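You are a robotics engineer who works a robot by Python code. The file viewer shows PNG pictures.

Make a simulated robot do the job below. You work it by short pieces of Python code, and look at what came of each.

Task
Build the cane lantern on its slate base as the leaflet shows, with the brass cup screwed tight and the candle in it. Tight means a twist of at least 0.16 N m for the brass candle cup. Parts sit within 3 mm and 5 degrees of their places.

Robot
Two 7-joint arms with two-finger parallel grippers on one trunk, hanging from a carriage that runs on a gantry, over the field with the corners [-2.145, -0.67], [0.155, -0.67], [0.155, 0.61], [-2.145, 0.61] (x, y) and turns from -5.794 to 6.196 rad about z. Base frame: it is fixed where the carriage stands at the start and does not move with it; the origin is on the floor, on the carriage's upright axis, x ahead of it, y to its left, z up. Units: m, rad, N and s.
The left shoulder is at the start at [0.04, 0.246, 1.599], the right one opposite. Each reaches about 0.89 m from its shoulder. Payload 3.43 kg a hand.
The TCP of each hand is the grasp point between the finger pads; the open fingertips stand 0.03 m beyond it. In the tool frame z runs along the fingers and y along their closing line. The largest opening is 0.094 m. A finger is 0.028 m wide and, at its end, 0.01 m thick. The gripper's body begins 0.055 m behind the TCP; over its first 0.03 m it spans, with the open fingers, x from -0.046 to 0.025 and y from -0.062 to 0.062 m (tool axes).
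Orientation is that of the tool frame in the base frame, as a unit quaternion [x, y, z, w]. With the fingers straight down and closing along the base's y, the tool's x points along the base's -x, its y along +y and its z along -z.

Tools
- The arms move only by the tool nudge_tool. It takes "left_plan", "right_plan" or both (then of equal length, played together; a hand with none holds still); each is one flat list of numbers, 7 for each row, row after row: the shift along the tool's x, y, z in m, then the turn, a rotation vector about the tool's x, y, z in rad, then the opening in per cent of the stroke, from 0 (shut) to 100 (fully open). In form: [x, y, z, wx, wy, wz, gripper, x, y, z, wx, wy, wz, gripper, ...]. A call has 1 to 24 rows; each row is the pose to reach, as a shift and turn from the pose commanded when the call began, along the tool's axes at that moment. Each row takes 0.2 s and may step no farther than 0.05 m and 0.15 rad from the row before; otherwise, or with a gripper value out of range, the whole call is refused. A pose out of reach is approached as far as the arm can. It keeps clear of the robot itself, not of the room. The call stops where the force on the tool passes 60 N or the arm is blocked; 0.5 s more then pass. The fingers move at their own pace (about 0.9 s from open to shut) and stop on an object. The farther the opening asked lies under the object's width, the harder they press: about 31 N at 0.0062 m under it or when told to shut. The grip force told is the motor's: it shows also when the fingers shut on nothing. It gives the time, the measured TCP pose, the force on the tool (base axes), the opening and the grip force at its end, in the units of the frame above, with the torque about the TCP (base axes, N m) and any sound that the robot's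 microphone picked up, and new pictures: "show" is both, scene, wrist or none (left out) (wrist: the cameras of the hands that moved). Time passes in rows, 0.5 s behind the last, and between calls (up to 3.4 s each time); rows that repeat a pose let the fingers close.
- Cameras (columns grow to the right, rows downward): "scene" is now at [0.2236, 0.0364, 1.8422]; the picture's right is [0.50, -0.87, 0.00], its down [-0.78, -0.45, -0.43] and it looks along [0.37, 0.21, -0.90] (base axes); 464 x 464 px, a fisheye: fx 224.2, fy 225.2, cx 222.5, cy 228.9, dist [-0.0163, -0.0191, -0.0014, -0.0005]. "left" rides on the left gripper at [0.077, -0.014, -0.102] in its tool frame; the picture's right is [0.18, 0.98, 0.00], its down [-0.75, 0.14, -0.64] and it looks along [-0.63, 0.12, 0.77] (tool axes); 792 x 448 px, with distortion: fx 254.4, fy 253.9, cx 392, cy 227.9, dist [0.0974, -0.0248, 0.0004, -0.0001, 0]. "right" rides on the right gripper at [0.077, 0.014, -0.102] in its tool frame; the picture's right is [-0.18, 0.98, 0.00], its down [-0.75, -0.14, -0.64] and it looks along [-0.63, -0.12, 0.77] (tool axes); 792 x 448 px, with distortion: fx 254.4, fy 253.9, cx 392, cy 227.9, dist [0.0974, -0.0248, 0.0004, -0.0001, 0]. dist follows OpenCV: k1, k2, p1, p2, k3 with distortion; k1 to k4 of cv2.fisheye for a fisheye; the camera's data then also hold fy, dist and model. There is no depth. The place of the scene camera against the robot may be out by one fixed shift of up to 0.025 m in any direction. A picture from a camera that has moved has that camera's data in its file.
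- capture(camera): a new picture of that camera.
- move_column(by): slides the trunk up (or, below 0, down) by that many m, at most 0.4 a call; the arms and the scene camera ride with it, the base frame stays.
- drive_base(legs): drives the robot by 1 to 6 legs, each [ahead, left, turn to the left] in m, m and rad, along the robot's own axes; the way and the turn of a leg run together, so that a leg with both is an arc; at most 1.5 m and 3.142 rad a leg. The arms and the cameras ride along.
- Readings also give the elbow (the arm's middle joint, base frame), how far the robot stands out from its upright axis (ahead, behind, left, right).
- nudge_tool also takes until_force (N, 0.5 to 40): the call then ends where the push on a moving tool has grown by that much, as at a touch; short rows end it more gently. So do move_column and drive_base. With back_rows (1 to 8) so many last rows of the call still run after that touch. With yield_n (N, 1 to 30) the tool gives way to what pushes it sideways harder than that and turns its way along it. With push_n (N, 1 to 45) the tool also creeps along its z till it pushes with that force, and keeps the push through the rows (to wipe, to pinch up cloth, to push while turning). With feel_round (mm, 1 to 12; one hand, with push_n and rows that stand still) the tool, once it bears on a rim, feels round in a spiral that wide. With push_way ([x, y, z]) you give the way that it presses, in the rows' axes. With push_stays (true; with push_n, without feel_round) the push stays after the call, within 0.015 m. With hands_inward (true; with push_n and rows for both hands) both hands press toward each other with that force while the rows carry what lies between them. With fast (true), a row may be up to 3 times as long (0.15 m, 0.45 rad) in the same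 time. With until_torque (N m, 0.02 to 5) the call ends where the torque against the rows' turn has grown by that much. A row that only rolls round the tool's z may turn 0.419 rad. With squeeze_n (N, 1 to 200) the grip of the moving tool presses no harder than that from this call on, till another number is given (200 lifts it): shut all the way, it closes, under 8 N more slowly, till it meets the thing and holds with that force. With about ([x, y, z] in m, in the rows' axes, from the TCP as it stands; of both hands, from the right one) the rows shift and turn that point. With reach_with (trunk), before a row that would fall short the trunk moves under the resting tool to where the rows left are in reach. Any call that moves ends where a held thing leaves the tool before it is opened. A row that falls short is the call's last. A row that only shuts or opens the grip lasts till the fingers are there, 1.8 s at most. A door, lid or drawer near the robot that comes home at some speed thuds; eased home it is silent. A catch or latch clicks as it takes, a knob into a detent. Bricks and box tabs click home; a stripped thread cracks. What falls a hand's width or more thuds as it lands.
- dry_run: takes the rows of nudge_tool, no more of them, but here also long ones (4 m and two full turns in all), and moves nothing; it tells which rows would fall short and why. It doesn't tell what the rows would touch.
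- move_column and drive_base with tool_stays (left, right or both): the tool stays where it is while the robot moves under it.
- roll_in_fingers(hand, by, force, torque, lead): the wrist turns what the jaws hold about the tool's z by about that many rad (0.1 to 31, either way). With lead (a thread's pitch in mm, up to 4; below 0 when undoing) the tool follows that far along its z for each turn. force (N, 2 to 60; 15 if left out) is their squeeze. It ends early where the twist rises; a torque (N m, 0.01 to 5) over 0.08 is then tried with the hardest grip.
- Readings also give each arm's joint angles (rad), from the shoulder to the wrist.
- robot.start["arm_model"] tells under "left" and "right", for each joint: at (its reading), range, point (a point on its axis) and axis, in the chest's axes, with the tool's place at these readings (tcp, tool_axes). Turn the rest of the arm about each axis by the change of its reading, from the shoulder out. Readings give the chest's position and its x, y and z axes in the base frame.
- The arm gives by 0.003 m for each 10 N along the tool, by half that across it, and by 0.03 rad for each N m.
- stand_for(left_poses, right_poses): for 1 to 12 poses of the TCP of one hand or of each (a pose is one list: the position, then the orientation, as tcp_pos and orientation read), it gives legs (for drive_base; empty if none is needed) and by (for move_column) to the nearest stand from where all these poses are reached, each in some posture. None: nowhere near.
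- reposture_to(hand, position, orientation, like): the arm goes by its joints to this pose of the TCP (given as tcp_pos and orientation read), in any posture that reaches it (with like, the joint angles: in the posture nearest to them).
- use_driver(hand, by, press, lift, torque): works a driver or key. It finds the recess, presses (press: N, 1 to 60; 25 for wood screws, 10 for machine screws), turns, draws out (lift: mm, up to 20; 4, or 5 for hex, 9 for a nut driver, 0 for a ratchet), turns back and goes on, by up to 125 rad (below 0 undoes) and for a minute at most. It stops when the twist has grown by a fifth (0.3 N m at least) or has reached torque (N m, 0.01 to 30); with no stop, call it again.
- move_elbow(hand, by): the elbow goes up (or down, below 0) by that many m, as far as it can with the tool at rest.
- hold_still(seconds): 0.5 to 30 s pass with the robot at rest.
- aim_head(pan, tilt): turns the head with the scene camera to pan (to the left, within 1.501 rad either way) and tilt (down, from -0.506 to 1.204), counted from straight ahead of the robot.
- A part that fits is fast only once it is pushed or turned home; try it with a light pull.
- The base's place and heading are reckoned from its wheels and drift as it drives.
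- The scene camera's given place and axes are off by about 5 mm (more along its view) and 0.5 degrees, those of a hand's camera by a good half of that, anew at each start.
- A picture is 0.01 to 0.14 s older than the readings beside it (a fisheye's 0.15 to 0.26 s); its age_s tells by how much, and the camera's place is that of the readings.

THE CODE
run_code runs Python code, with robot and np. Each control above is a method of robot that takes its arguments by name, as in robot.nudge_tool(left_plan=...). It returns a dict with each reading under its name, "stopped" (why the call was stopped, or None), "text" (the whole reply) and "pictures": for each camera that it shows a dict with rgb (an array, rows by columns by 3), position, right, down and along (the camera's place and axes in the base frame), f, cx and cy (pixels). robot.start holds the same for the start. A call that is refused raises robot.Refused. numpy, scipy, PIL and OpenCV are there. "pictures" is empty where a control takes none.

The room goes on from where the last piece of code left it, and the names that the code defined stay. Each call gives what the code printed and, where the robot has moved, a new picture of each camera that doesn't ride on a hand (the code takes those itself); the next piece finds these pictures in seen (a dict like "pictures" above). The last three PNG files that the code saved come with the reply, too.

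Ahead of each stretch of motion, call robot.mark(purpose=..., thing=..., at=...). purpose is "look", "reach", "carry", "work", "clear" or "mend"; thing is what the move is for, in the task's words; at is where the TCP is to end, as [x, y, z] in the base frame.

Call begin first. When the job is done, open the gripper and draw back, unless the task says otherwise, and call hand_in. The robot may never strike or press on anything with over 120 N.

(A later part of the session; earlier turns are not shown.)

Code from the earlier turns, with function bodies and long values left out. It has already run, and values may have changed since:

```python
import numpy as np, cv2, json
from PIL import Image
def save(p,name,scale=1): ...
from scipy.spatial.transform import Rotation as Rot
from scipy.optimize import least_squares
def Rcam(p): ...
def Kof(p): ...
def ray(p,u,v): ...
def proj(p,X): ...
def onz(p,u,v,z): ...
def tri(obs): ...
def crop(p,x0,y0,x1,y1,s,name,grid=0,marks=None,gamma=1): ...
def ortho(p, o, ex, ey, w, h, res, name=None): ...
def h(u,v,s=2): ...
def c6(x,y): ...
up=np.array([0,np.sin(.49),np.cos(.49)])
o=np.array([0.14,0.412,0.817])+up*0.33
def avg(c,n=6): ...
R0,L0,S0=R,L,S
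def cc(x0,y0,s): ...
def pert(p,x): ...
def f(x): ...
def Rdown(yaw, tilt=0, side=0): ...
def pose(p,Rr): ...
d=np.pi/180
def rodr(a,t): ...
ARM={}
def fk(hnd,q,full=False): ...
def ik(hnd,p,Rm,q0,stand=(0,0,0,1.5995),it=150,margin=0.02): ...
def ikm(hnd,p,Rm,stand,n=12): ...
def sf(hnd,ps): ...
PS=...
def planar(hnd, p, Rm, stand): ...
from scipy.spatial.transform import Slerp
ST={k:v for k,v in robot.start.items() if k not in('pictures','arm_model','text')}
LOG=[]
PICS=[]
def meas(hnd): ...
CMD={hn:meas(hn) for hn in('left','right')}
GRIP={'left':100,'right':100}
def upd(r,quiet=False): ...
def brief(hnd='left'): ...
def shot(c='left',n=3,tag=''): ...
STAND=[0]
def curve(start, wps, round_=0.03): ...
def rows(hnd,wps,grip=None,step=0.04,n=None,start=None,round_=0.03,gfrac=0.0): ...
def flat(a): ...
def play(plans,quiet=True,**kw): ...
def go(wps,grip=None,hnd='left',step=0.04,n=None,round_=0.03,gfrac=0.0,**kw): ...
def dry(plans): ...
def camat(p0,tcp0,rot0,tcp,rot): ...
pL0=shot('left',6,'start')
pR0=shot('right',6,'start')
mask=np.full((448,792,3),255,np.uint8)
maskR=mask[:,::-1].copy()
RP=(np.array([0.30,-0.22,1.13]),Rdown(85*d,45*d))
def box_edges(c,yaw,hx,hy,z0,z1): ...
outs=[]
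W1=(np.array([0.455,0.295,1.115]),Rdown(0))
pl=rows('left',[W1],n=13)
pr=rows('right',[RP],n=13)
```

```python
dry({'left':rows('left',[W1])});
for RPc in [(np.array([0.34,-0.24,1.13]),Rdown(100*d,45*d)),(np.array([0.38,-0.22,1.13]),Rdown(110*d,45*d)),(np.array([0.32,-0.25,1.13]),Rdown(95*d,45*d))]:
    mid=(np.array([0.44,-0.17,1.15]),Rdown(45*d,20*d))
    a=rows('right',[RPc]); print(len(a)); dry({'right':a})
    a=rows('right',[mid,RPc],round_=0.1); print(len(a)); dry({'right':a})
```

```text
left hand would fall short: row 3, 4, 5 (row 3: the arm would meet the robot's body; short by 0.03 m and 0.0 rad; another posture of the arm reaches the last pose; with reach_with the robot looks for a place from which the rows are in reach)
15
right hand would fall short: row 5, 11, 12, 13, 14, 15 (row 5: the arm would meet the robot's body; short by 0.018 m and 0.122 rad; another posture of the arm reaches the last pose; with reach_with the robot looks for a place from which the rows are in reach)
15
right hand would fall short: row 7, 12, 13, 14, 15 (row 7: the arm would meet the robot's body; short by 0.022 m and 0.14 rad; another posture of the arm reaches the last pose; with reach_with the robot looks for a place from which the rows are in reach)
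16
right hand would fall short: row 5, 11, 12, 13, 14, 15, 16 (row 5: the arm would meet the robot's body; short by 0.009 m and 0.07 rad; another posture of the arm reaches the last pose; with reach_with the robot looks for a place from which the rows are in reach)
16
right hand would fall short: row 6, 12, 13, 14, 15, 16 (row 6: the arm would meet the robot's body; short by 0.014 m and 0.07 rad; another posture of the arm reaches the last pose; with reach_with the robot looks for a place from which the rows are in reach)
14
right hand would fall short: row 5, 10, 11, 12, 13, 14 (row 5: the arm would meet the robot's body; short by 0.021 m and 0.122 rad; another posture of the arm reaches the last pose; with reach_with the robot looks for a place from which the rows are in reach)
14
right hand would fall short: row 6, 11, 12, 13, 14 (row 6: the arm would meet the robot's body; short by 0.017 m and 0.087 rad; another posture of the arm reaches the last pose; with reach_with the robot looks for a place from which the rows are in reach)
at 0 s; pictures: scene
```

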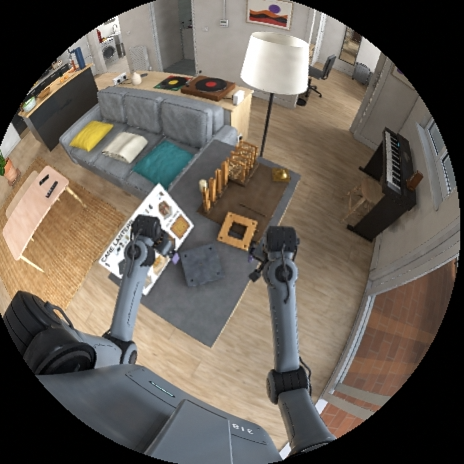

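```python
def drow(hnd,poses):
    p0,R0_=CMD[hnd]; out=[]; prev=np.zeros(3)
    for p,Rm in poses:
        rv=(R0_.inv()*Rm).as_rotvec(); a=np.linalg.norm(rv)
        if a>1e-6:
            alt=rv*(1-2*np.pi/a)
            if np.linalg.norm(alt-prev)<np.linalg.norm(rv-prev): rv=alt
        prev=rv; out.append(np.r_[R0_.inv().apply(np.array(p)-p0),rv,GRIP[hnd]])
    return robot.dry_run(**{hnd+'_plan':flat(out)})
st0=(0,0,0,1.5995)
r=drow('left',[W1]); print({k:v for k,v in r.items() if k!='pictures'})
for p,yaw in [((0.455,0.295,1.115),0),((0.455,0.295,1.10),0),((0.455,0.295,1.08),0),((0.455,0.295,1.06),0),((0.455,0.295,1.04),0),((0.455,0.349,1.10),0),((0.455,0.295,1.10),-10),((0.455,0.295,1.10),-20),((0.455,0.295,1.13),-20),((0.455,0.295,1.18),-20),((0.455,0.295,1.18),-40),((0.455,0.295,1.2),-60)]:
    q,e,pts=planar('left',p,Rdown(yaw*d),st0)
    print(p,yaw,q.round(2),drow('left',[(p,Rdown(yaw*d))])['text'][:140])
```

```text
{'stopped': None, 'text': "left hand would fall short: row 1 (row 1: the arm would meet the robot's body; short by 0.073 m and 0.0 rad; another posture of the arm reaches the last pose; with reach_with the robot looks for a place from which the rows are in reach)", 'left hand would fall short': "row 1 (row 1: the arm would meet the robot's body; short by 0.073 m and 0.0 rad; another posture of the arm reaches the last pose; with reach_with the robot looks for a place from which the rows are in reach)"}
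(0.455, 0.295, 1.115) 0 [ 0.08  0.01  0.12  1.69 -0.   -1.77 -0.12] left hand would fall short: row 1 (row 1: the arm would meet the robot's body; short by 0.073 m and 0.0 rad; another posture of the arm reac
(0.455, 0.295, 1.1) 0 [ 0.07  0.01  0.12  1.66  0.   -1.73 -0.12] every row is in reach
(0.455, 0.295, 1.08) 0 [ 0.07  0.01  0.12  1.6   0.   -1.67 -0.12] every row is in reach
(0.455, 0.295, 1.06) 0 [ 0.07  0.01  0.12  1.55  0.   -1.62 -0.12] every row is in reach
(0.455, 0.295, 1.04) 0 [ 0.08  0.01  0.12  1.49 -0.   -1.56 -0.12] every row is in reach
(0.455, 0.349, 1.1) 0 [ 0.1   0.02  0.24  1.62  0.   -1.72 -0.24] every row is in reach
(0.455, 0.295, 1.1) -10 [ 0.07  0.01  0.12  1.66  0.   -1.73 -0.29] every row is in reach
(0.455, 0.295, 1.1) -20 [ 0.07  0.01  0.12  1.66 -0.   -1.73 -0.47] every row is in reach
(0.455, 0.295, 1.13) -20 [ 0.08  0.01  0.12  1.73  0.   -1.81 -0.47] every row is in reach
(0.455, 0.295, 1.18) -20 [ 0.12  0.01  0.12  1.83  0.   -1.95 -0.47] left hand would fall short: row 1 (row 1: the arm would meet the robot's body; short by 0.121 m and 0.279 rad; another posture of the arm re
(0.455, 0.295, 1.18) -40 [ 0.12  0.01  0.12  1.83  0.   -1.95 -0.82] every row is in reach
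(0.455, 0.295, 1.2) -60 [ 0.13  0.02  0.12  1.87 -0.   -2.   -1.16] every row is in reach
at 0 s; pictures: scene
```

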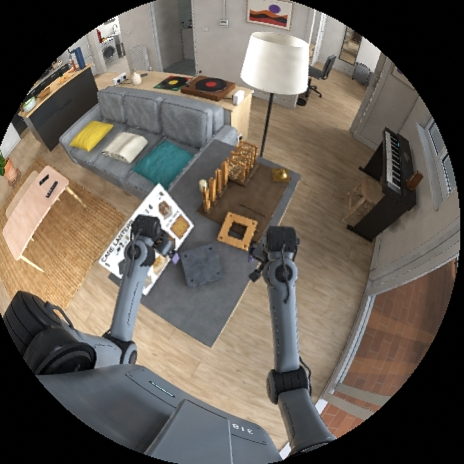

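```python
pts_l=np.array([A for A,B in box_edges((0.427,0.263),-43*d,0.07,0.07,0.84,1.02)[:8]]+[[0.427,0.263,0.84],[0.427,0.263,1.02]])
cands=[]
for x in (0.25,0.30,0.35,0.40):
  for y in (-0.2,-0.25):
    for z in (1.08,1.12,1.16):
      for yaw in (30,45,60,75):
        for tilt in (20,30,40,50):
            sc=0
            for st,w in [((0.155,0.22,-30*d,1.5),0.5),((0.155,0.22,0,1.52),1),((0.155,0.22,0,1.59),1)]:
                Rz=Rot.from_euler('z',st[2]); tcp=np.array([st[0],st[1],st[3]-1.5995])+Rz.apply([x,y,z])
                q=camat(pR0,pR0['tcp'],pR0['rot'],tcp,Rz*Rdown(yaw*d,tilt*d)); uv=proj(q,pts_l)
                ok=[(10<u<780 and 10<v<440 and maskR[int(v),int(u),1]>0) for u,v in uv]
                sc+=w*np.sum(ok)+0.01*np.linalg.norm(uv[-1]-uv[-2])
            cands.append((sc,x,y,z,yaw,tilt))
cands.sort(reverse=True)
for c in cands[:22]:
    sc,x,y,z,yaw,tilt=c; tg=(np.array([x,y,z]),Rdown(yaw*d,tilt*d))
    mid=(np.array([0.43,-0.07,1.10]),Rdown(yaw*d*0.2,tilt*d*0.4))
    print(np.round(c,2),robot.dry_run(right_plan=flat(rows('right',[mid,tg],round_=0.1)))['text'][:110])
```

```text
[721.42   0.4   -0.25   1.12  45.    50.  ] every row is in reach
[721.05   0.4   -0.25   1.16  45.    50.  ] every row is in reach
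[720.69   0.35  -0.2    1.08  30.    50.  ] every row is in reach
[719.95   0.35  -0.25   1.08  30.    50.  ] every row is in reach
[718.53   0.35  -0.2    1.12  30.    50.  ] every row is in reach
[717.92   0.35  -0.25   1.12  30.    50.  ] every row is in reach
[717.83   0.4   -0.2    1.16  45.    50.  ] every row is in reach
[717.36   0.35  -0.2    1.16  30.    50.  ] every row is in reach
[716.93   0.4   -0.25   1.12  30.    20.  ] right hand would fall short: row 8, 9 (row 8: the arm would meet the robot's body; short by 0.023 m and 0.052 
[716.84   0.4   -0.2    1.08  30.    20.  ] every row is in reach
[716.69   0.4   -0.25   1.08  30.    20.  ] right hand would fall short: row 8 (row 8: the arm would meet the robot's body; short by 0.011 m and 0.035 rad
[716.09   0.4   -0.2    1.12  30.    20.  ] right hand would fall short: row 7 (row 7: the arm would meet the robot's body; short by 0.013 m and 0.052 rad
[376.11   0.25  -0.25   1.08  30.    20.  ] right hand would fall short: row 9 (row 9: the arm would meet the robot's body; short by 0.039 m and 0.07 rad;
[376.01   0.3   -0.25   1.12  30.    20.  ] right hand would fall short: row 8, 9, 10 (row 8: the arm would meet the robot's body; short by 0.007 m and 0.
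[375.76   0.3   -0.2    1.08  30.    20.  ] right hand would fall short: row 9 (row 9: the arm would meet the robot's body; short by 0.008 m and 0.017 rad
[375.68   0.3   -0.25   1.16  30.    20.  ] right hand would fall short: row 8 (row 8: the arm would meet the robot's body; short by 0.011 m and 0.017 rad
[375.21   0.3   -0.2    1.12  30.    20.  ] right hand would fall short: row 8 (row 8: the arm would meet the robot's body; short by 0.007 m and 0.017 rad
[374.99   0.3   -0.25   1.08  30.    20.  ] right hand would fall short: row 9 (row 9: the arm would meet the robot's body; short by 0.033 m and 0.07 rad;
[374.91   0.3   -0.25   1.12  30.    30.  ] right hand would fall short: row 8 (row 8: the arm would meet the robot's body; short by 0.021 m and 0.052 rad
[374.64   0.3   -0.2    1.08  30.    30.  ] every row is in reach
[374.43   0.4   -0.2    1.16  45.    20.  ] right hand would fall short: row 8 (row 8: the arm would meet the robot's body; short by 0.015 m and 0.07 rad;
[374.36   0.4   -0.25   1.12  45.    20.  ] right hand would fall short: row 7 (row 7: the arm would meet the robot's body; short by 0.013 m and 0.052 rad
at 0 s; pictures: scene
```

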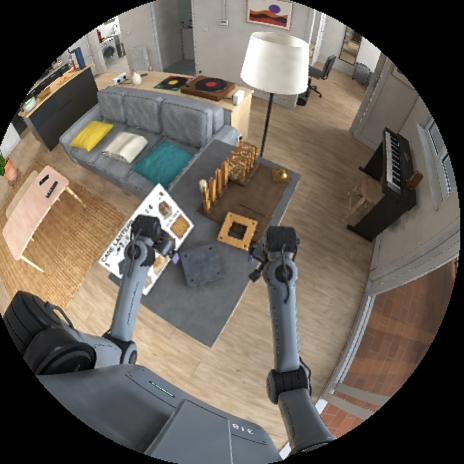

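```python
cands=[]
for x in (0.25,0.30,0.35):
  for y in (-0.2,-0.25):
    for z in (1.08,1.12,1.16):
      for yaw in (45,55,65,75):
        for tilt in (30,40,50,60):
            sc=0
            for st,w in [((0.155,0.22,-30*d,1.5),0.5),((0.155,0.22,0,1.52),1),((0.155,0.22,0,1.59),1)]:
                Rz=Rot.from_euler('z',st[2]); tcp=np.array([st[0],st[1],st[3]-1.5995])+Rz.apply([x,y,z])
                q=camat(pR0,pR0['tcp'],pR0['rot'],tcp,Rz*Rdown(yaw*d,tilt*d)); uv=proj(q,pts_l)
                ok=[(10<u<780 and 10<v<440 and maskR[int(v),int(u),1]>0) for u,v in uv]
                sc+=w*np.sum(ok)+0.01*min(150,np.linalg.norm(uv[-1]-uv[-2]))*ok[-1]*ok[-2]
            cands.append((sc,x,y,z,yaw,tilt))
cands.sort(reverse=True)
for c in cands[:25]:
    sc,x,y,z,yaw,tilt=c; tg=(np.array([x,y,z]),Rdown(yaw*d,tilt*d))
    print(np.round(c,2),robot.dry_run(right_plan=flat(rows('right',[tg],round_=0.1)))['text'][:110])
```

```text
[26.01  0.35 -0.25  1.16 65.   40.  ] right hand would fall short: row 5, 10, 11 (row 5: the arm would meet the robot's body; short by 0.007 m and 0
[25.42  0.3  -0.25  1.08 75.   50.  ] right hand would fall short: row 5, 6, 7, 8, 9, 10, 11, 12 (row 5: the arm would meet the robot's body; short 
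[25.41  0.3  -0.2   1.12 75.   40.  ] right hand would fall short: row 6, 7, 8, 9, 10, 11, 12 (row 6: the arm would meet the robot's body; short by 
[25.24  0.25 -0.25  1.12 75.   50.  ] right hand would fall short: row 5, 6, 7, 8, 9, 10, 11, 12 (row 5: the arm would meet the robot's body; short 
[25.21  0.25 -0.25  1.08 75.   50.  ] right hand would fall short: row 5, 6, 7, 8, 9, 10, 11, 12 (row 5: the arm would meet the robot's body; short 
[25.17  0.25 -0.2   1.16 75.   40.  ] right hand would fall short: row 6, 11, 12 (row 6: the arm would meet the robot's body; short by 0.009 m and 0
[25.15  0.3  -0.25  1.16 55.   40.  ] right hand would fall short: row 5, 7, 8, 9, 10 (row 5: the arm would meet the robot's body; short by 0.004 m 
[25.1   0.3  -0.25  1.16 75.   40.  ] right hand would fall short: row 6, 10, 11, 12 (row 6: the arm would meet the robot's body; short by 0.018 m a
[25.05  0.3  -0.2   1.16 75.   30.  ] right hand would fall short: row 7 (row 7: the arm would meet the robot's body; short by 0.025 m and 0.14 rad;
[24.76  0.3  -0.2   1.08 75.   50.  ] right hand would fall short: row 5, 6, 7, 8, 9, 10, 11, 12 (row 5: the arm would meet the robot's body; short 
[24.75  0.25 -0.2   1.12 75.   40.  ] right hand would fall short: row 6, 7, 8, 9, 10, 11, 12 (row 6: the arm would meet the robot's body; short by 
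[24.65  0.25 -0.2   1.12 75.   50.  ] right hand would fall short: row 5, 6, 7, 8, 9, 10, 11, 12 (row 5: the arm would meet the robot's body; short 
[24.6   0.25 -0.2   1.08 75.   50.  ] right hand would fall short: row 5, 6, 7, 8, 9, 10, 11, 12 (row 5: the arm would meet the robot's body; short 
[24.43  0.25 -0.25  1.12 75.   40.  ] right hand would fall short: row 6, 7, 8, 9, 10, 11, 12 (row 6: the arm would meet the robot's body; short by 
[24.39  0.25 -0.2   1.12 65.   40.  ] right hand would fall short: row 6, 7, 8, 9, 10, 11 (row 6: the arm would meet the robot's body; short by 0.02
[24.36  0.25 -0.25  1.16 75.   40.  ] right hand would fall short: row 6, 10, 11, 12 (row 6: the arm would meet the robot's body; short by 0.031 m a
[24.35  0.3  -0.2   1.16 75.   40.  ] right hand would fall short: row 6, 11, 12 (row 6: the arm would meet the robot's body; short by 0.025 m and 0
[24.15  0.3  -0.25  1.12 75.   40.  ] right hand would fall short: row 6, 8, 9, 10, 11, 12 (row 6: the arm would meet the robot's body; short by 0.0
[23.81  0.35 -0.25  1.08 55.   30.  ] right hand would fall short: row 6, 7, 8, 9 (row 6: the arm would meet the robot's body; short by 0.039 m and 
[23.68  0.35 -0.25  1.16 55.   30.  ] right hand would fall short: row 6 (row 6: the arm would meet the robot's body; short by 0.024 m and 0.087 rad
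[23.61  0.25 -0.25  1.16 65.   40.  ] right hand would fall short: row 6, 9, 10, 11 (row 6: the arm would meet the robot's body; short by 0.034 m an
[23.57  0.35 -0.25  1.16 65.   30.  ] right hand would fall short: row 6 (row 6: the arm would meet the robot's body; short by 0.032 m and 0.14 rad;
[23.45  0.3  -0.25  1.12 75.   50.  ] right hand would fall short: row 5, 6, 7, 8, 9, 10, 11, 12 (row 5: the arm would meet the robot's body; short 
[23.43  0.25 -0.25  1.08 65.   50.  ] right hand would fall short: row 5 (row 5: the arm would meet the robot's body; short by 0.018 m and 0.07 rad;
[23.36  0.25 -0.2   1.16 45.   30.  ] right hand would fall short: row 7, 8, 9 (row 7: the arm would meet the robot's body; short by 0.009 m and 0.0
at 0 s; pictures: scene
```

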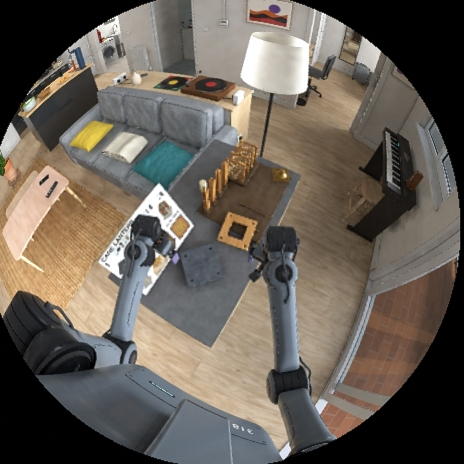

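```python
W1=(np.array([0.455,0.295,1.095]),Rdown(0))
for tgv in [(0.33,-0.24,1.15,68,35),(0.33,-0.23,1.15,72,33),(0.35,-0.25,1.16,65,36),(0.31,-0.21,1.16,75,32)]:
    tg=(np.array(tgv[:3]),Rdown(tgv[3]*d,tgv[4]*d))
    mid=(np.array([0.43,-0.09,1.125]),Rdown(15*d,22*d))
    pr=rows('right',[mid,tg],round_=0.1); pl=rows('left',[W1],n=len(pr))
    print(tgv,len(pr),robot.dry_run(right_plan=flat(pr),left_plan=flat(pl))['text'][:200])
```

```text
(0.33, -0.24, 1.15, 68, 35) 11 right hand would fall short: row 6 (row 6: the arm would meet the robot's body; short by 0.011 m and 0.052 rad; another posture of the arm reaches the last pose; with reach_with the robot looks for a 
(0.33, -0.23, 1.15, 72, 33) 12 right hand would fall short: row 7 (row 7: the arm would meet the robot's body; short by 0.021 m and 0.14 rad; another posture of the arm reaches the last pose; with reach_with the robot looks for a p
(0.35, -0.25, 1.16, 65, 36) 11 right hand would fall short: row 6 (row 6: the arm would meet the robot's body; short by 0.009 m and 0.052 rad; another posture of the arm reaches the last pose; with reach_with the robot looks for a 
(0.31, -0.21, 1.16, 75, 32) 12 every row is in reach
at 0 s; pictures: scene
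```

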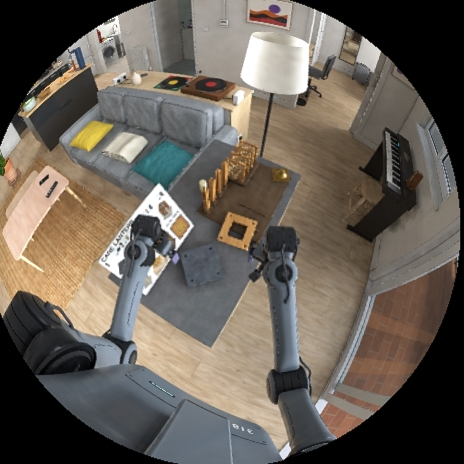

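```python
tg=(np.array([0.31,-0.21,1.16]),Rdown(75*d,32*d))
mid=(np.array([0.42,-0.09,1.105]),Rdown(22*d,28*d))
t24=robot.dry_run(right_plan=flat(rows('right',[mid,tg],round_=0.1,n=24)))['text']; print(t24)
pr=rows('right',[mid,tg],round_=0.1); pl=rows('left',[W1],n=len(pr))
t=robot.dry_run(right_plan=flat(pr),left_plan=flat(pl))['text']; print(t,len(pr))
if 'every row' in t and 'every row' in t24:
    robot.mark(purpose='reach',thing='brass candle cup',at=[0.649,0.06,0.855])
    r=play({'left':pl,'right':pr}); print(r['text'])
    p1=shot('left',5,'W1'); pr1=shot('right',3,'park')
    ortho(p1,o,[1,0,0],-up,0.47,0.35,0.0003,'a.png'); save(p1,'b.png',2); save(pr1,'c.png',2)
```

```text
right hand would fall short: row 14 (row 14: the arm would meet the robot's body; short by 0.005 m and 0.017 rad; another posture of the arm reaches the last pose; with reach_with the robot looks for a place from which the rows are in reach)
right hand would fall short: row 7 (row 7: the arm would meet the robot's body; short by 0.004 m and 0.017 rad; another posture of the arm reaches the last pose; with reach_with the robot looks for a place from which the rows are in reach) 12
at 0 s; pictures: scene
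```

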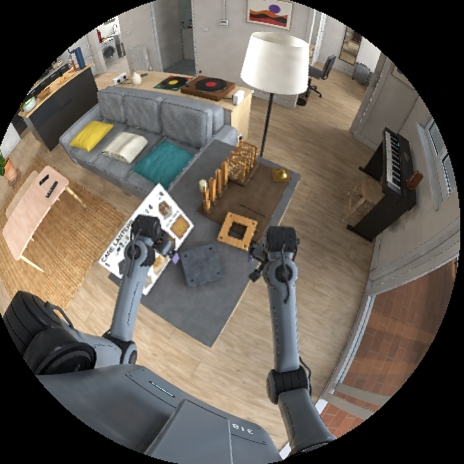

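```python
found=None
for mv in [(0.41,-0.10,1.11,35,15),(0.41,-0.10,1.10,30,10),(0.41,-0.10,1.09,35,15),(0.40,-0.11,1.09,45,20),(0.42,-0.08,1.08,30,10),(0.42,-0.08,1.07,35,10)]:
    mid=(np.array(mv[:3]),Rdown(mv[3]*d,mv[4]*d))
    t24=robot.dry_run(right_plan=flat(rows('right',[mid,tg],round_=0.08,n=24)))['text']
    pr=rows('right',[mid,tg],round_=0.08); pl=rows('left',[W1],n=len(pr))
    t=robot.dry_run(right_plan=flat(pr),left_plan=flat(pl))['text']; print(mv,len(pr),t24[:100],'|',t[:100])
    if 'every row' in t and 'every row' in t24: found=mv; break
if found:
    robot.mark(purpose='reach',thing='brass candle cup',at=[0.649,0.06,0.855])
    r=play({'left':pl,'right':pr}); print(r['text'])
    p1=shot('left',5,'W1'); pr1=shot('right',3,'park')
    ortho(p1,o,[1,0,0],-up,0.47,0.35,0.0003,'a.png'); save(p1,'b.png',2); save(pr1,'c.png',2)
```

```text
(0.41, -0.1, 1.11, 35, 15) 11 right hand would fall short: row 14, 24 (row 14: the arm would meet the robot's body; short by 0.009 | right hand would fall short: row 7, 8, 9, 10, 11 (row 7: the arm would meet the robot's body; short 
(0.41, -0.1, 1.1, 30, 10) 11 right hand would fall short: row 14, 24 (row 14: the arm would meet the robot's body; short by 0.012 | every row is in reach
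(0.41, -0.1, 1.09, 35, 15) 11 right hand would fall short: row 14 (row 14: the arm would meet the robot's body; short by 0.007 m a | right hand would fall short: row 7 (row 7: the arm would meet the robot's body; short by 0.024 m and
(0.4, -0.11, 1.09, 45, 20) 11 right hand would fall short: row 15 (row 15: the arm would meet the robot's body; short by 0.01 m an | right hand would fall short: row 7 (row 7: the arm would meet the robot's body; short by 0.015 m and
(0.42, -0.08, 1.08, 30, 10) 11 right hand would fall short: row 14, 15, 16, 17, 18, 19, 20, 21, 22, 23, 24 (row 14: the arm would m | right hand would fall short: row 7, 8, 9, 10, 11 (row 7: the arm would meet the robot's body; short 
(0.42, -0.08, 1.07, 35, 10) 12 right hand would fall short: row 15, 16, 17, 18, 19, 20, 21, 22, 23, 24 (row 15: the arm would meet  | right hand would fall short: row 8, 9, 10, 11, 12 (row 8: the arm would meet the robot's body; short
at 0 s; pictures: scene
```

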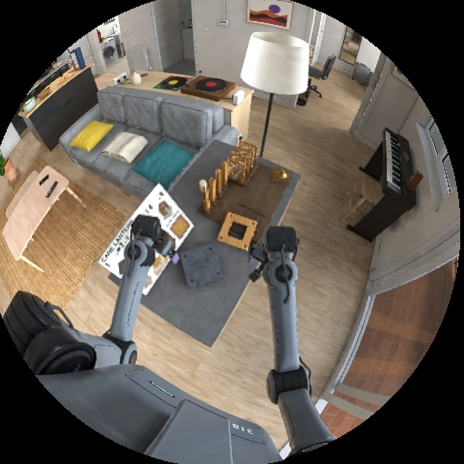

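```python
found=None
for tgv in [(0.31,-0.22,1.16,75,32),(0.33,-0.25,1.16,70,33),(0.35,-0.25,1.16,65,35)]:
  tg=(np.array([tgv[0],tgv[1],tgv[2]]),Rdown(tgv[3]*d,tgv[4]*d))
  for mv in [(0.42,-0.16,1.12,15,15),(0.42,-0.18,1.12,10,20),(0.42,-0.18,1.09,40,5),(0.40,-0.2,1.10,20,15),(0.42,-0.2,1.14,10,25),(0.43,-0.09,1.125,15,22)]:
    mid=(np.array(mv[:3]),Rdown(mv[3]*d,mv[4]*d))
    t24=robot.dry_run(right_plan=flat(rows('right',[mid,tg],round_=0.08,n=24)))['text']
    pr=rows('right',[mid,tg],round_=0.08); pl=rows('left',[W1],n=len(pr))
    t=robot.dry_run(right_plan=flat(pr),left_plan=flat(pl))['text']; print(tgv,mv,len(pr),t24[27:100],'|',t[:60])
    if 'every row' in t and 'every row' in t24: found=mv; break
  if found: break
if found:
    robot.mark(purpose='reach',thing='brass candle cup',at=[0.649,0.06,0.855])
    r=play({'left':pl,'right':pr}); print(r['text'])
    p1=shot('left',5,'W1'); pr1=shot('right',3,'park')
    ortho(p1,o,[1,0,0],-up,0.47,0.35,0.0003,'a.png'); save(p1,'b.png',2); save(pr1,'c.png',2)
```

```text
(0.31, -0.22, 1.16, 75, 32) (0.42, -0.16, 1.12, 15, 15) 13 : row 12, 24 (row 12: the arm would meet the robot's body; short by 0.003 | right hand would fall short: row 7, 13 (row 7: the arm would
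(0.31, -0.22, 1.16, 75, 32) (0.42, -0.18, 1.12, 10, 20) 14 : row 12 (row 12: the arm would meet the robot's body; short by 0.004 m a | right hand would fall short: row 7 (row 7: the arm would mee
(0.31, -0.22, 1.16, 75, 32) (0.42, -0.18, 1.09, 40, 5) 12 : row 24 (row 24: the arm would meet the robot's body; short by 0.007 m a | right hand would fall short: row 12 (row 12: the arm would m
(0.31, -0.22, 1.16, 75, 32) (0.4, -0.2, 1.1, 20, 15) 14 : row 13, 14, 15, 16, 17, 18, 19, 20, 21, 22, 23, 24 (row 13: the arm wou | right hand would fall short: row 8, 9, 10, 11, 12, 13, 14 (r
(0.31, -0.22, 1.16, 75, 32) (0.42, -0.2, 1.14, 10, 25) 15  | right hand would fall short: row 7 (row 7: the arm would mee
(0.31, -0.22, 1.16, 75, 32) (0.43, -0.09, 1.125, 15, 22) 12  | every row is in reach
right hand out of reach, approached as far as the arm can: row 6 (row 6: the arm would meet the robot's body; short by 0.003 m and 0.017 rad)
left joints allow a turn about the tool's z of: [3.142, -4.014]
right joints allow a turn about the tool's z of: [0.0, -4.538]
t 1.7 stopped None tcp [0.3988 0.3235 1.0976] yaw -0.00 z [ 0.002  0.    -1.   ] F [0.3, -0.6, 0.3] M [0.02, 0.03, 0.03] open 0.0942 0.1 q [-0.08 -0.01  0.2   1.82  0.02 -1.74 -0.23]
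t 1.7 stopped None tcp [ 0.3992 -0.1295  1.1346] yaw 31.18 z [ 0.3512  0.2305 -0.9075] F [0.6, -0.5, 0.4] M [0.0, 0.05, 0.01] open 0.0939 0.0 q [-0.29 -0.19 -0.02  2.03 -0.4  -1.38 -0.21]
time: 1.7
left_tcp_pos: [0.3988, 0.3235, 1.0976]
left_orientation: [0.0, 1.0, 0.0, 0.001]
left_force: [0.3, -0.6, 0.3]
left_moment: [0.02, 0.03, 0.03]
left_opening: 0.0942
left_gripper_force: 0.1
left_joint angles: [-0.075, -0.01, 0.202, 1.815, 0.024, -1.738, -0.227]
left_elbow: [0.0469, 0.2488, 1.2563]
right_tcp_pos: [0.3992, -0.1295, 1.1346]
right_orientation: [-0.264, 0.94, 0.065, 0.205]
right_force: [0.6, -0.5, 0.4]
right_moment: [0.0, 0.05, 0.01]
right_opening: 0.0939
right_gripper_force: 0.0
right_joint angles: [-0.286, -0.188, -0.016, 2.033, -0.401, -1.382, -0.211]
right_elbow: [-0.0239, -0.1824, 1.2693]
right hand out of reach, approached as far as the arm can: row 6 (row 6: the arm would meet the robot's body; short by 0.003 m and 0.017 rad)
left joints allow a turn about the tool's z of: [3.142, -4.014]
right joints allow a turn about the tool's z of: [0.0, -4.538]
trunk travel left (down, up): [-0.752, 0.029]
robot x, y, heading: [0.0023, 0.0003, 0.003]
stands out: [0.449, 0.094, 0.385, 0.313]
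chest position: [-0.0002, 0.0003, 1.5995]
chest axes: [[1.0, 0.0, 0.0001], [0.0, 1.0, -0.0002], [-0.0001, 0.0002, 1.0]]
head pan, tilt: [0.52, 1.129]
at 2 s; pictures: scene, a.png, b.png, c.png
```

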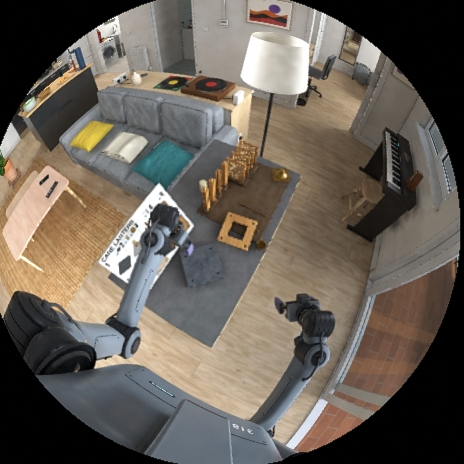

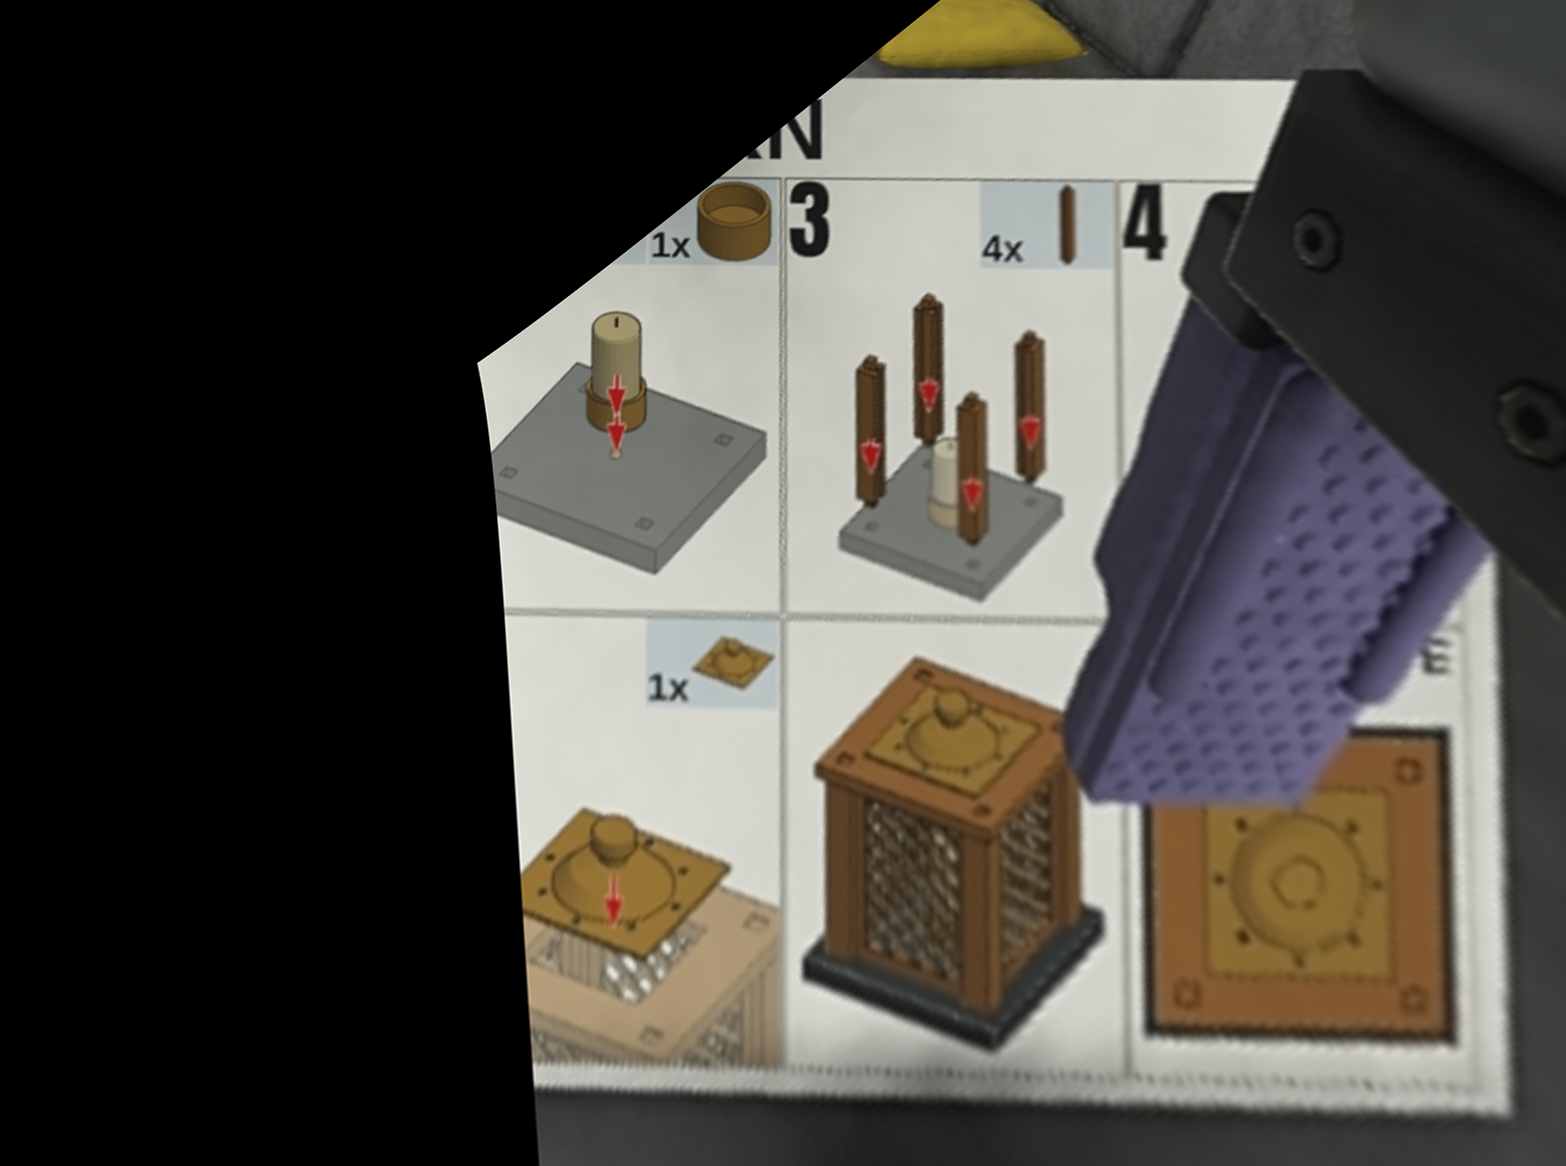

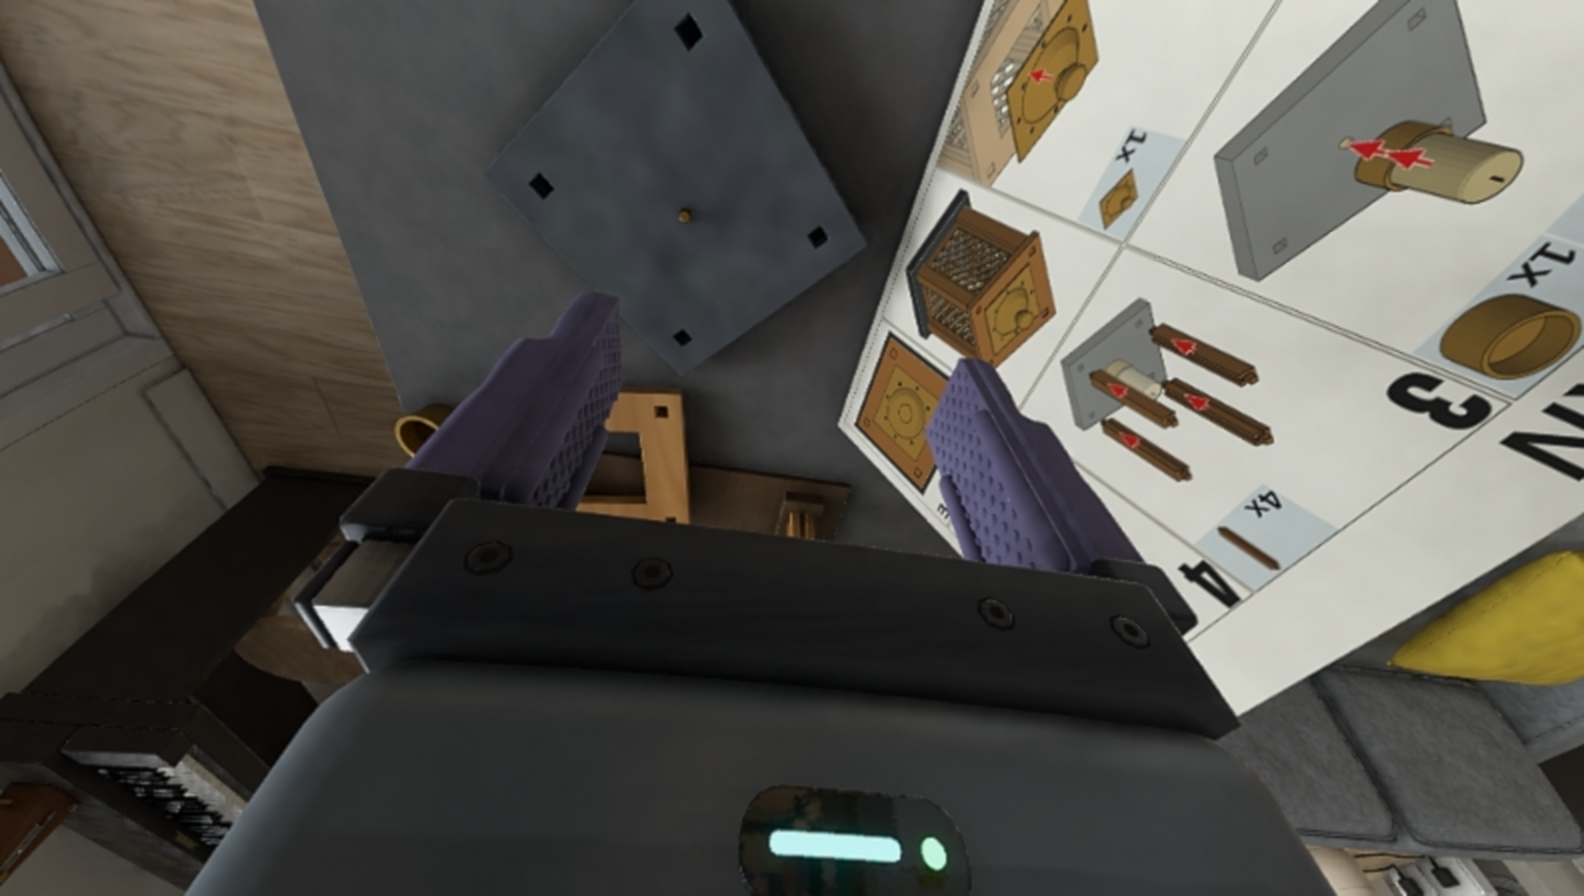

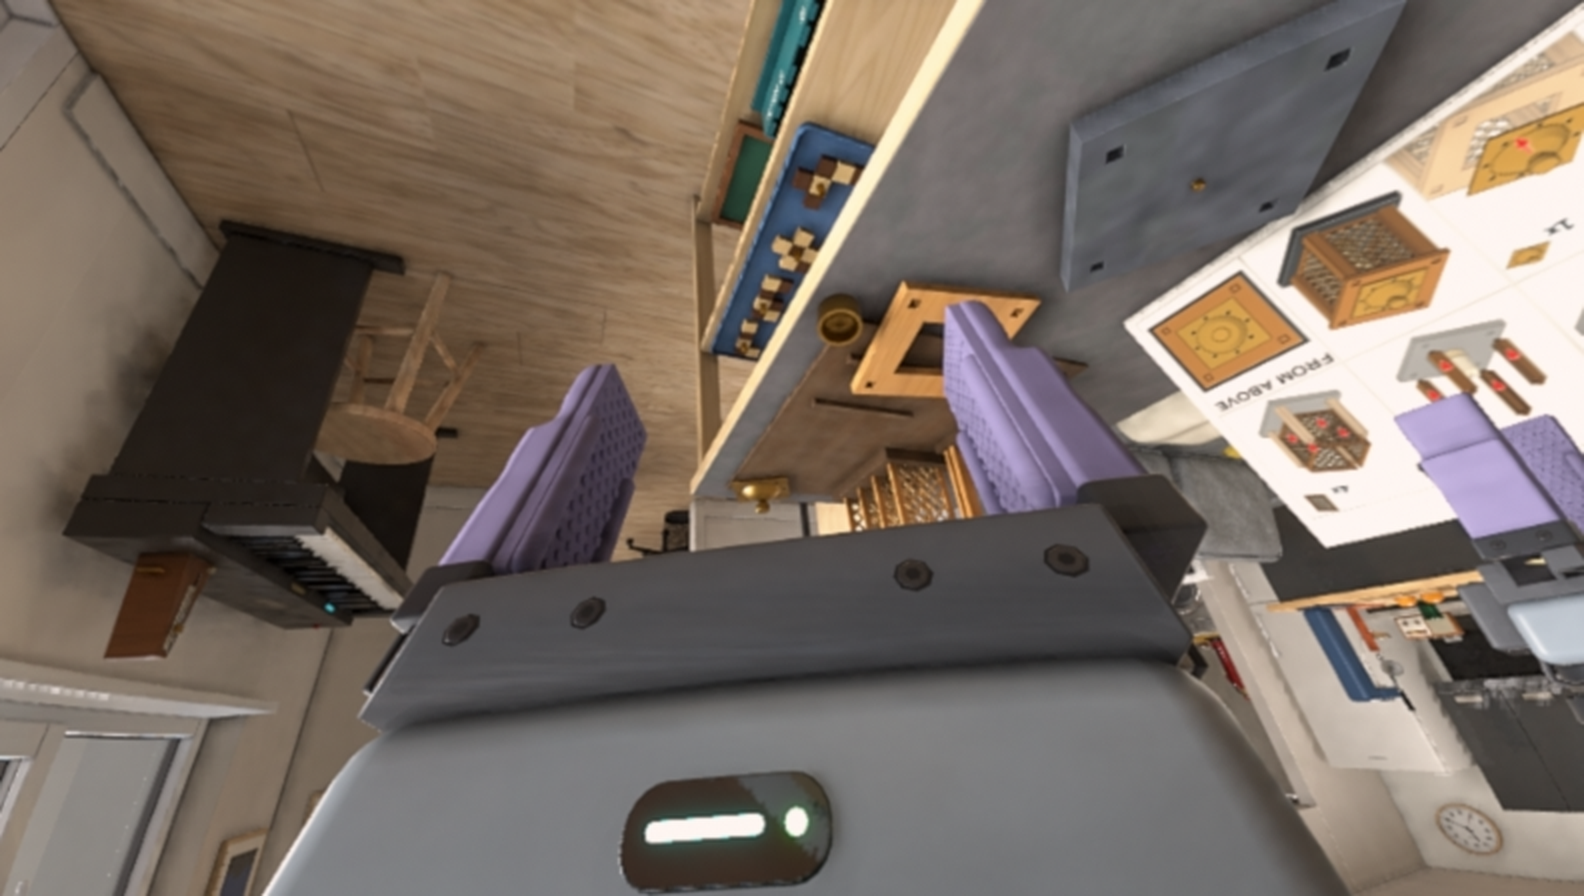

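```python
import re
startL=(np.array(robot.start['left_tcp_pos']),Rot.from_quat(robot.start['left_orientation']))
startR=(np.array(robot.start['right_tcp_pos']),Rot.from_quat(robot.start['right_orientation']))
def rowpose(st,a): return (st[0]+st[1].apply(a[:3]),st[1]*Rot.from_rotvec(a[3:6]))
CMD['left']=rowpose(startL,pl[5]); CMD['right']=meas('right')
print(CMD['left'][0],meas('left')[0],rowpose(startR,pr[5])[0])
p1['cmd']=CMD['left']; pr1['cmd']=CMD['right']
def play(plans,quiet=True,**kw):
    r=robot.nudge_tool(**{hn+'_plan':flat(a) for hn,a in plans.items()},**kw); upd(r,True)
    m=re.search(r'(left|right) hand out of reach.*?row (\d+)',r['text'])
    for hn,a in plans.items():
        k=int(m.group(2))-1 if m else -1
        GRIP[hn]=a[k][6]
        if r['stopped'] or kw.get('push_n') or kw.get('yield_n') or (m and m.group(1)==hn): CMD[hn]=meas(hn)
        else: CMD[hn]=rowpose(CMD[hn],a[k])
    extra=[l for l in r['text'].split('\n') if not l.startswith(('time','left_','right_','trunk travel','robot x','stands out','chest','head pan','left joints allow','right joints allow'))]
    if extra: print('\n'.join(extra))
    for hn in plans: brief(hn)
    r['short']=bool(m)
    if m: raise RuntimeError('fell short')
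    return r
def curstand():
    c=ST['chest position']; A=np.array(ST['chest axes']); return (c[0],c[1],np.arctan2(A[0][1],A[0][0]),c[2])
def sim(hnd,a,start=None,q=None,stand=None,show=True):
    start=start or CMD[hnd]; q=np.array(ST[hnd+'_joint angles']) if q is None else q; stand=stand or curstand(); out=[]
    for row in a:
        q,e=ik(hnd,*rowpose(start,row),q,stand); out.append(q)
        pts=fk(hnd,q,True)[2]@rodr([0,0,1],stand[2]).T+[stand[0],stand[1],stand[3]]
        if show: print(q.round(2),'%.4f'%e,'elbow',pts[3].round(3))
    return np.array(out)
sim('right',pr[:6],startR,ARM['right']['q0'],st0); print(ST['right_joint angles'])
sim('left',pl[:6],startL,ARM['left']['q0'],st0); print(ST['left_joint angles'])
for p in PICS:
    if p['cam']!='scene':
        print(p['cam'],p['rot'].inv().apply(p['position']-p['tcp']),p['rot'].inv().apply(p['along']),p['rot'].inv().apply(p['right']))
        P_,Ro=fk(p['cam'],p['q']); print('   fk',P_@p['chest_axes']+p['chest']-p['tcp'], Ro.T@(p['chest_axes']@(p['position']-p['chest'])-P_))
ortho(pr1,o,[1,0,0],-up,0.47,0.35,0.0003,'a.png')
```

```text
[0.3993 0.3221 1.0982] [0.3988 0.3235 1.0976] [ 0.3953 -0.1276  1.1351]
[ 0.24 -0.1  -0.57  1.58  0.12 -1.79  0.43] 0.0000 elbow [ 0.146 -0.195  1.28 ]
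[ 0.14 -0.   -0.57  1.71  0.08 -1.68  0.37] 0.0001 elbow [ 0.114 -0.228  1.268]
[ 0.03  0.08 -0.53  1.82  0.05 -1.54  0.3 ] 0.0001 elbow [ 0.078 -0.257  1.262]
[-0.1   0.1  -0.42  1.91 -0.03 -1.41  0.17] 0.0000 elbow [ 0.035 -0.267  1.26 ]
[-0.22 -0.01 -0.23  1.99 -0.2  -1.37 -0.01] 0.0002 elbow [-0.004 -0.236  1.262]
[-0.29 -0.21  0.01  2.04 -0.43 -1.39 -0.23] 0.0000 elbow [-0.026 -0.175  1.273]
[-0.286, -0.188, -0.016, 2.033, -0.401, -1.382, -0.211]
[-0.19 -0.06  0.31  1.94  0.01 -1.74 -0.32] 0.0001 elbow [0.005 0.235 1.261]
[-0.17 -0.05  0.28  1.92  0.01 -1.74 -0.3 ] 0.0000 elbow [0.012 0.239 1.26 ]
[-0.15 -0.04  0.26  1.89  0.02 -1.74 -0.28] 0.0000 elbow [0.02  0.242 1.26 ]
[-0.12 -0.03  0.24  1.87  0.02 -1.74 -0.26] 0.0000 elbow [0.028 0.244 1.259]
[-0.1  -0.02  0.22  1.84  0.02 -1.74 -0.24] 0.0000 elbow [0.037 0.247 1.259]
[-0.07 -0.01  0.2   1.81  0.03 -1.74 -0.22] 0.0000 elbow [0.045 0.249 1.259]
[-0.075, -0.01, 0.202, 1.815, 0.024, -1.738, -0.227]
left [ 0.0766 -0.014  -0.1011] [-0.6292  0.1176  0.7684] [0.1843 0.9829 0.0004]
   fk [-0.0003  0.001   0.0001] [ 0.0765 -0.0151 -0.1008]
right [ 0.0785  0.0141 -0.1006] [-0.6314 -0.1204  0.766 ] [-0.1853  0.9827  0.0017]
   fk [-0.0003  0.0012  0.0005] [ 0.0782  0.013  -0.1001]
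left [ 0.0768 -0.0149 -0.1029] [-0.6289  0.1186  0.7685] [ 0.1832  0.9831 -0.0017]
   fk [0.0001 0.0003 0.0015] [ 0.0769 -0.0152 -0.1013]
right [ 0.0775  0.0161 -0.1008] [-0.6288 -0.1179  0.7686] [-0.1854  0.9827 -0.0009]
   fk [-0.001   0.0021  0.0003] [ 0.0779  0.0139 -0.1006]
at 2 s; pictures: a.png
```

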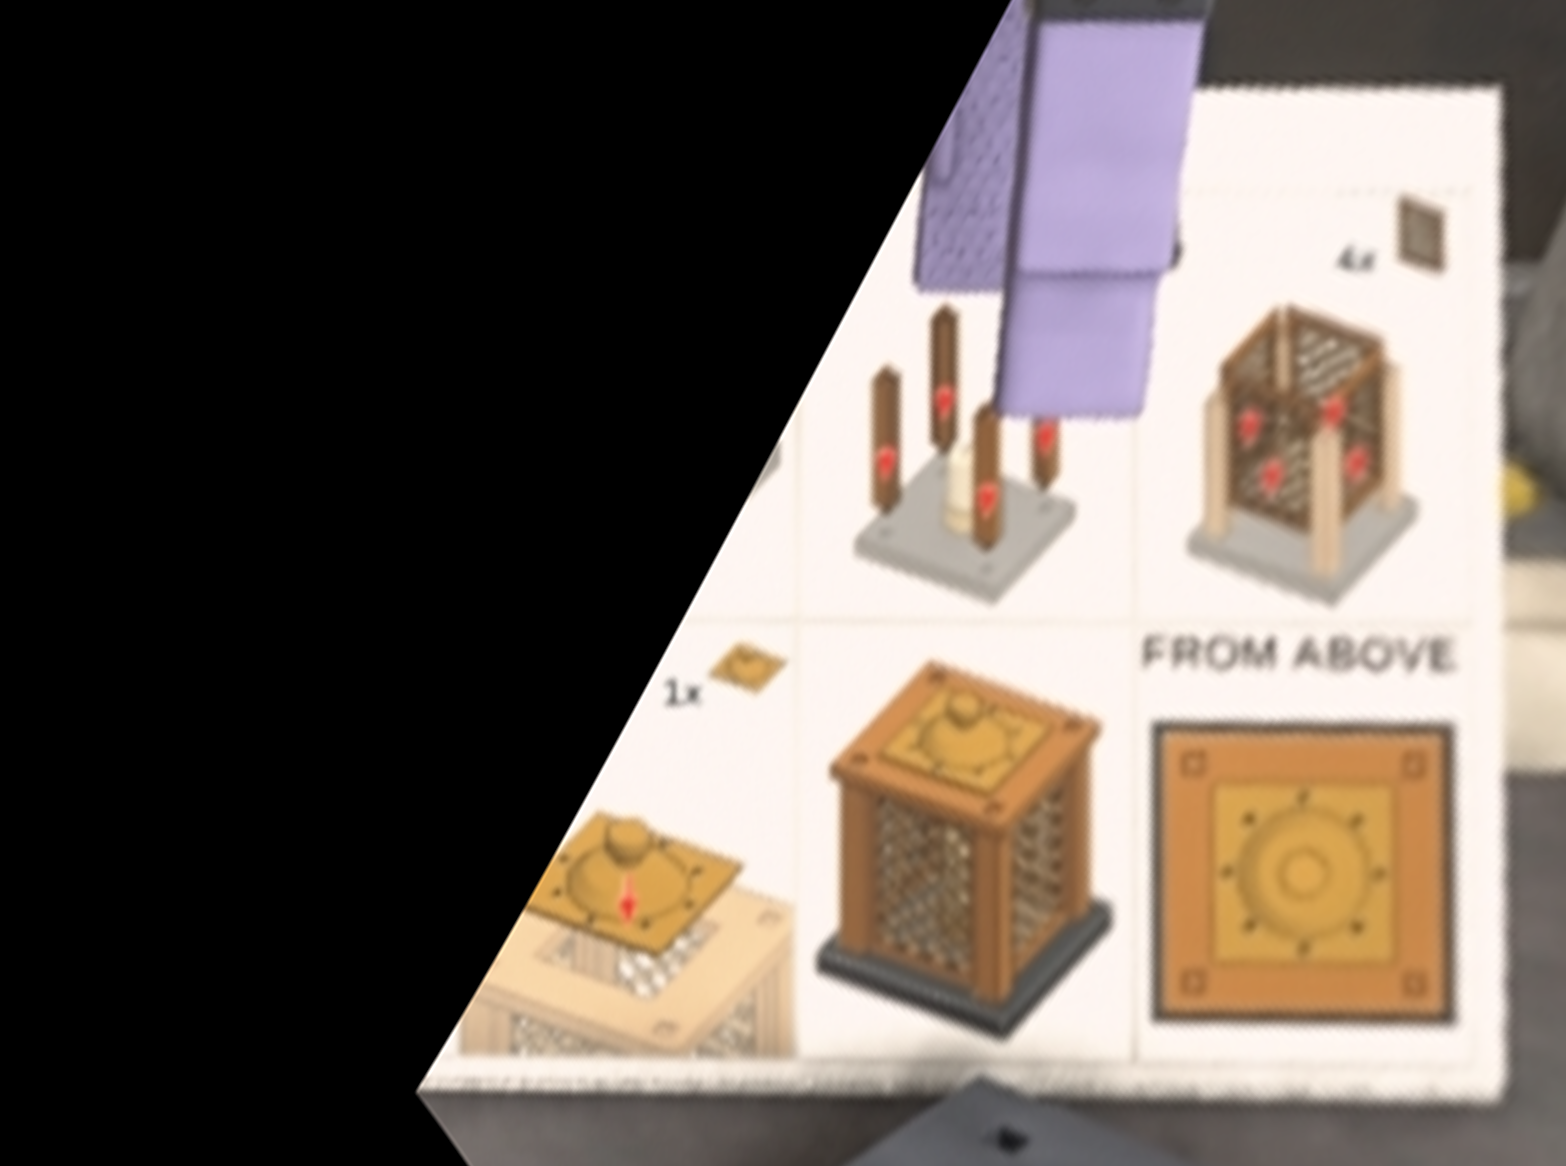

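```python
cands=[]
for x in (0.28,0.32,0.36):
  for y in (-0.2,-0.24):
    for z in (1.04,1.08,1.12):
      for yaw in (45,55,65):
        for tilt,side in ((0,0),(10,0),(20,0),(10,-10),(20,-15),(10,10),(20,15),(30,20)):
            Rt=Rdown(yaw*d,tilt*d,side*d); sc=0
            for st,w in [((0.155,0.22,-30*d,1.5),0.5),((0.155,0.22,0,1.52),1),((0.155,0.22,0,1.59),1)]:
                Rz=Rot.from_euler('z',st[2]); tcp=np.array([st[0],st[1],st[3]-1.5995])+Rz.apply([x,y,z])
                q=camat(pR0,pR0['tcp'],pR0['rot'],tcp,Rz*Rt); uv=proj(q,pts_l)
                ok=[(10<u<780 and 10<v<440 and maskR[int(v),int(u),1]>0) for u,v in uv]
                sc+=w*np.sum(ok)+0.01*min(150,np.linalg.norm(uv[-1]-uv[-2]))*ok[-1]*ok[-2]
            cands.append((sc,x,y,z,yaw,tilt,side))
cands.sort(reverse=True)
k=0
for c in cands[:120]:
    sc,x,y,z,yaw,tilt,side=c; tg=(np.array([x,y,z]),Rdown(yaw*d,tilt*d,side*d))
    a=rows('right',[tg]); Q=sim('right',a,show=False)
    if Q[:,1].min()>-0.185 and Q[-1,1]>-0.1:
        print(np.round(c,2),Q[:,1].min().round(2),Q[-1].round(2),robot.dry_run(right_plan=flat(a))['text'][:80]); k+=1
        if k>14: break
```

```text
[19.33  0.36 -0.2   1.12 55.   10.   10.  ] -0.18 [-0.31 -0.03  0.03  2.08 -0.57 -1.51 -0.41] every row is in reach
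[19.33  0.28 -0.2   1.12 45.   20.   15.  ] -0.14 [-0.59  0.52 -0.37  2.28  0.07 -1.16 -0.17] every row is in reach
[19.32  0.32 -0.2   1.12 55.   20.   15.  ] -0.17 [-0.54  0.08  0.01  2.21 -0.48 -1.2  -0.37] every row is in reach
[19.    0.32 -0.2   1.08 55.   30.   20.  ] -0.14 [-0.63  0.15 -0.04  2.09 -0.29 -0.81 -0.44] every row is in reach
[19.    0.32 -0.24  1.08 55.   30.   20.  ] -0.18 [-0.61 -0.02  0.22  2.07 -0.58 -0.81 -0.47] every row is in reach
[19.    0.28 -0.24  1.08 45.   30.   20.  ] -0.15 [-0.78  0.19 -0.03  2.15 -0.13 -0.74 -0.39] every row is in reach
[18.99  0.36 -0.2   1.12 55.   20.   15.  ] -0.17 [-0.42  0.01  0.05  2.12 -0.54 -1.25 -0.39] every row is in reach
[18.92  0.28 -0.2   1.12 55.   30.   20.  ] -0.17 [-0.78  0.11 -0.    2.27 -0.32 -0.85 -0.45] every row is in reach
[18.38  0.32 -0.24  1.12 45.   10.   10.  ] -0.18 [-0.45 -0.02  0.11  2.18 -0.52 -1.47 -0.35] every row is in reach
[18.33  0.28 -0.24  1.12 45.   20.   15.  ] -0.17 [-0.71  0.15  0.03  2.29 -0.32 -1.12 -0.31] every row is in reach
[18.    0.28 -0.2   1.08 45.   30.   20.  ] -0.12 [-0.71  0.37 -0.32  2.15  0.2  -0.77 -0.37] every row is in reach
[18.    0.28 -0.24  1.12 45.   30.   20.  ] -0.16 [-0.81  0.14  0.03  2.28 -0.2  -0.83 -0.37] every row is in reach
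[18.    0.28 -0.24  1.08 55.   30.   20.  ] -0.18 [-0.74 -0.01  0.21  2.13 -0.54 -0.74 -0.48] every row is in reach
[17.5   0.36 -0.2   1.08 55.   20.   15.  ] -0.15 [-0.41  0.14 -0.06  2.01 -0.4  -1.13 -0.37] every row is in reach
[17.5   0.36 -0.24  1.08 55.   20.   15.  ] -0.18 [-0.41 -0.02  0.18  2.   -0.6  -1.13 -0.48] every row is in reach
at 2 s; pictures: scene
```

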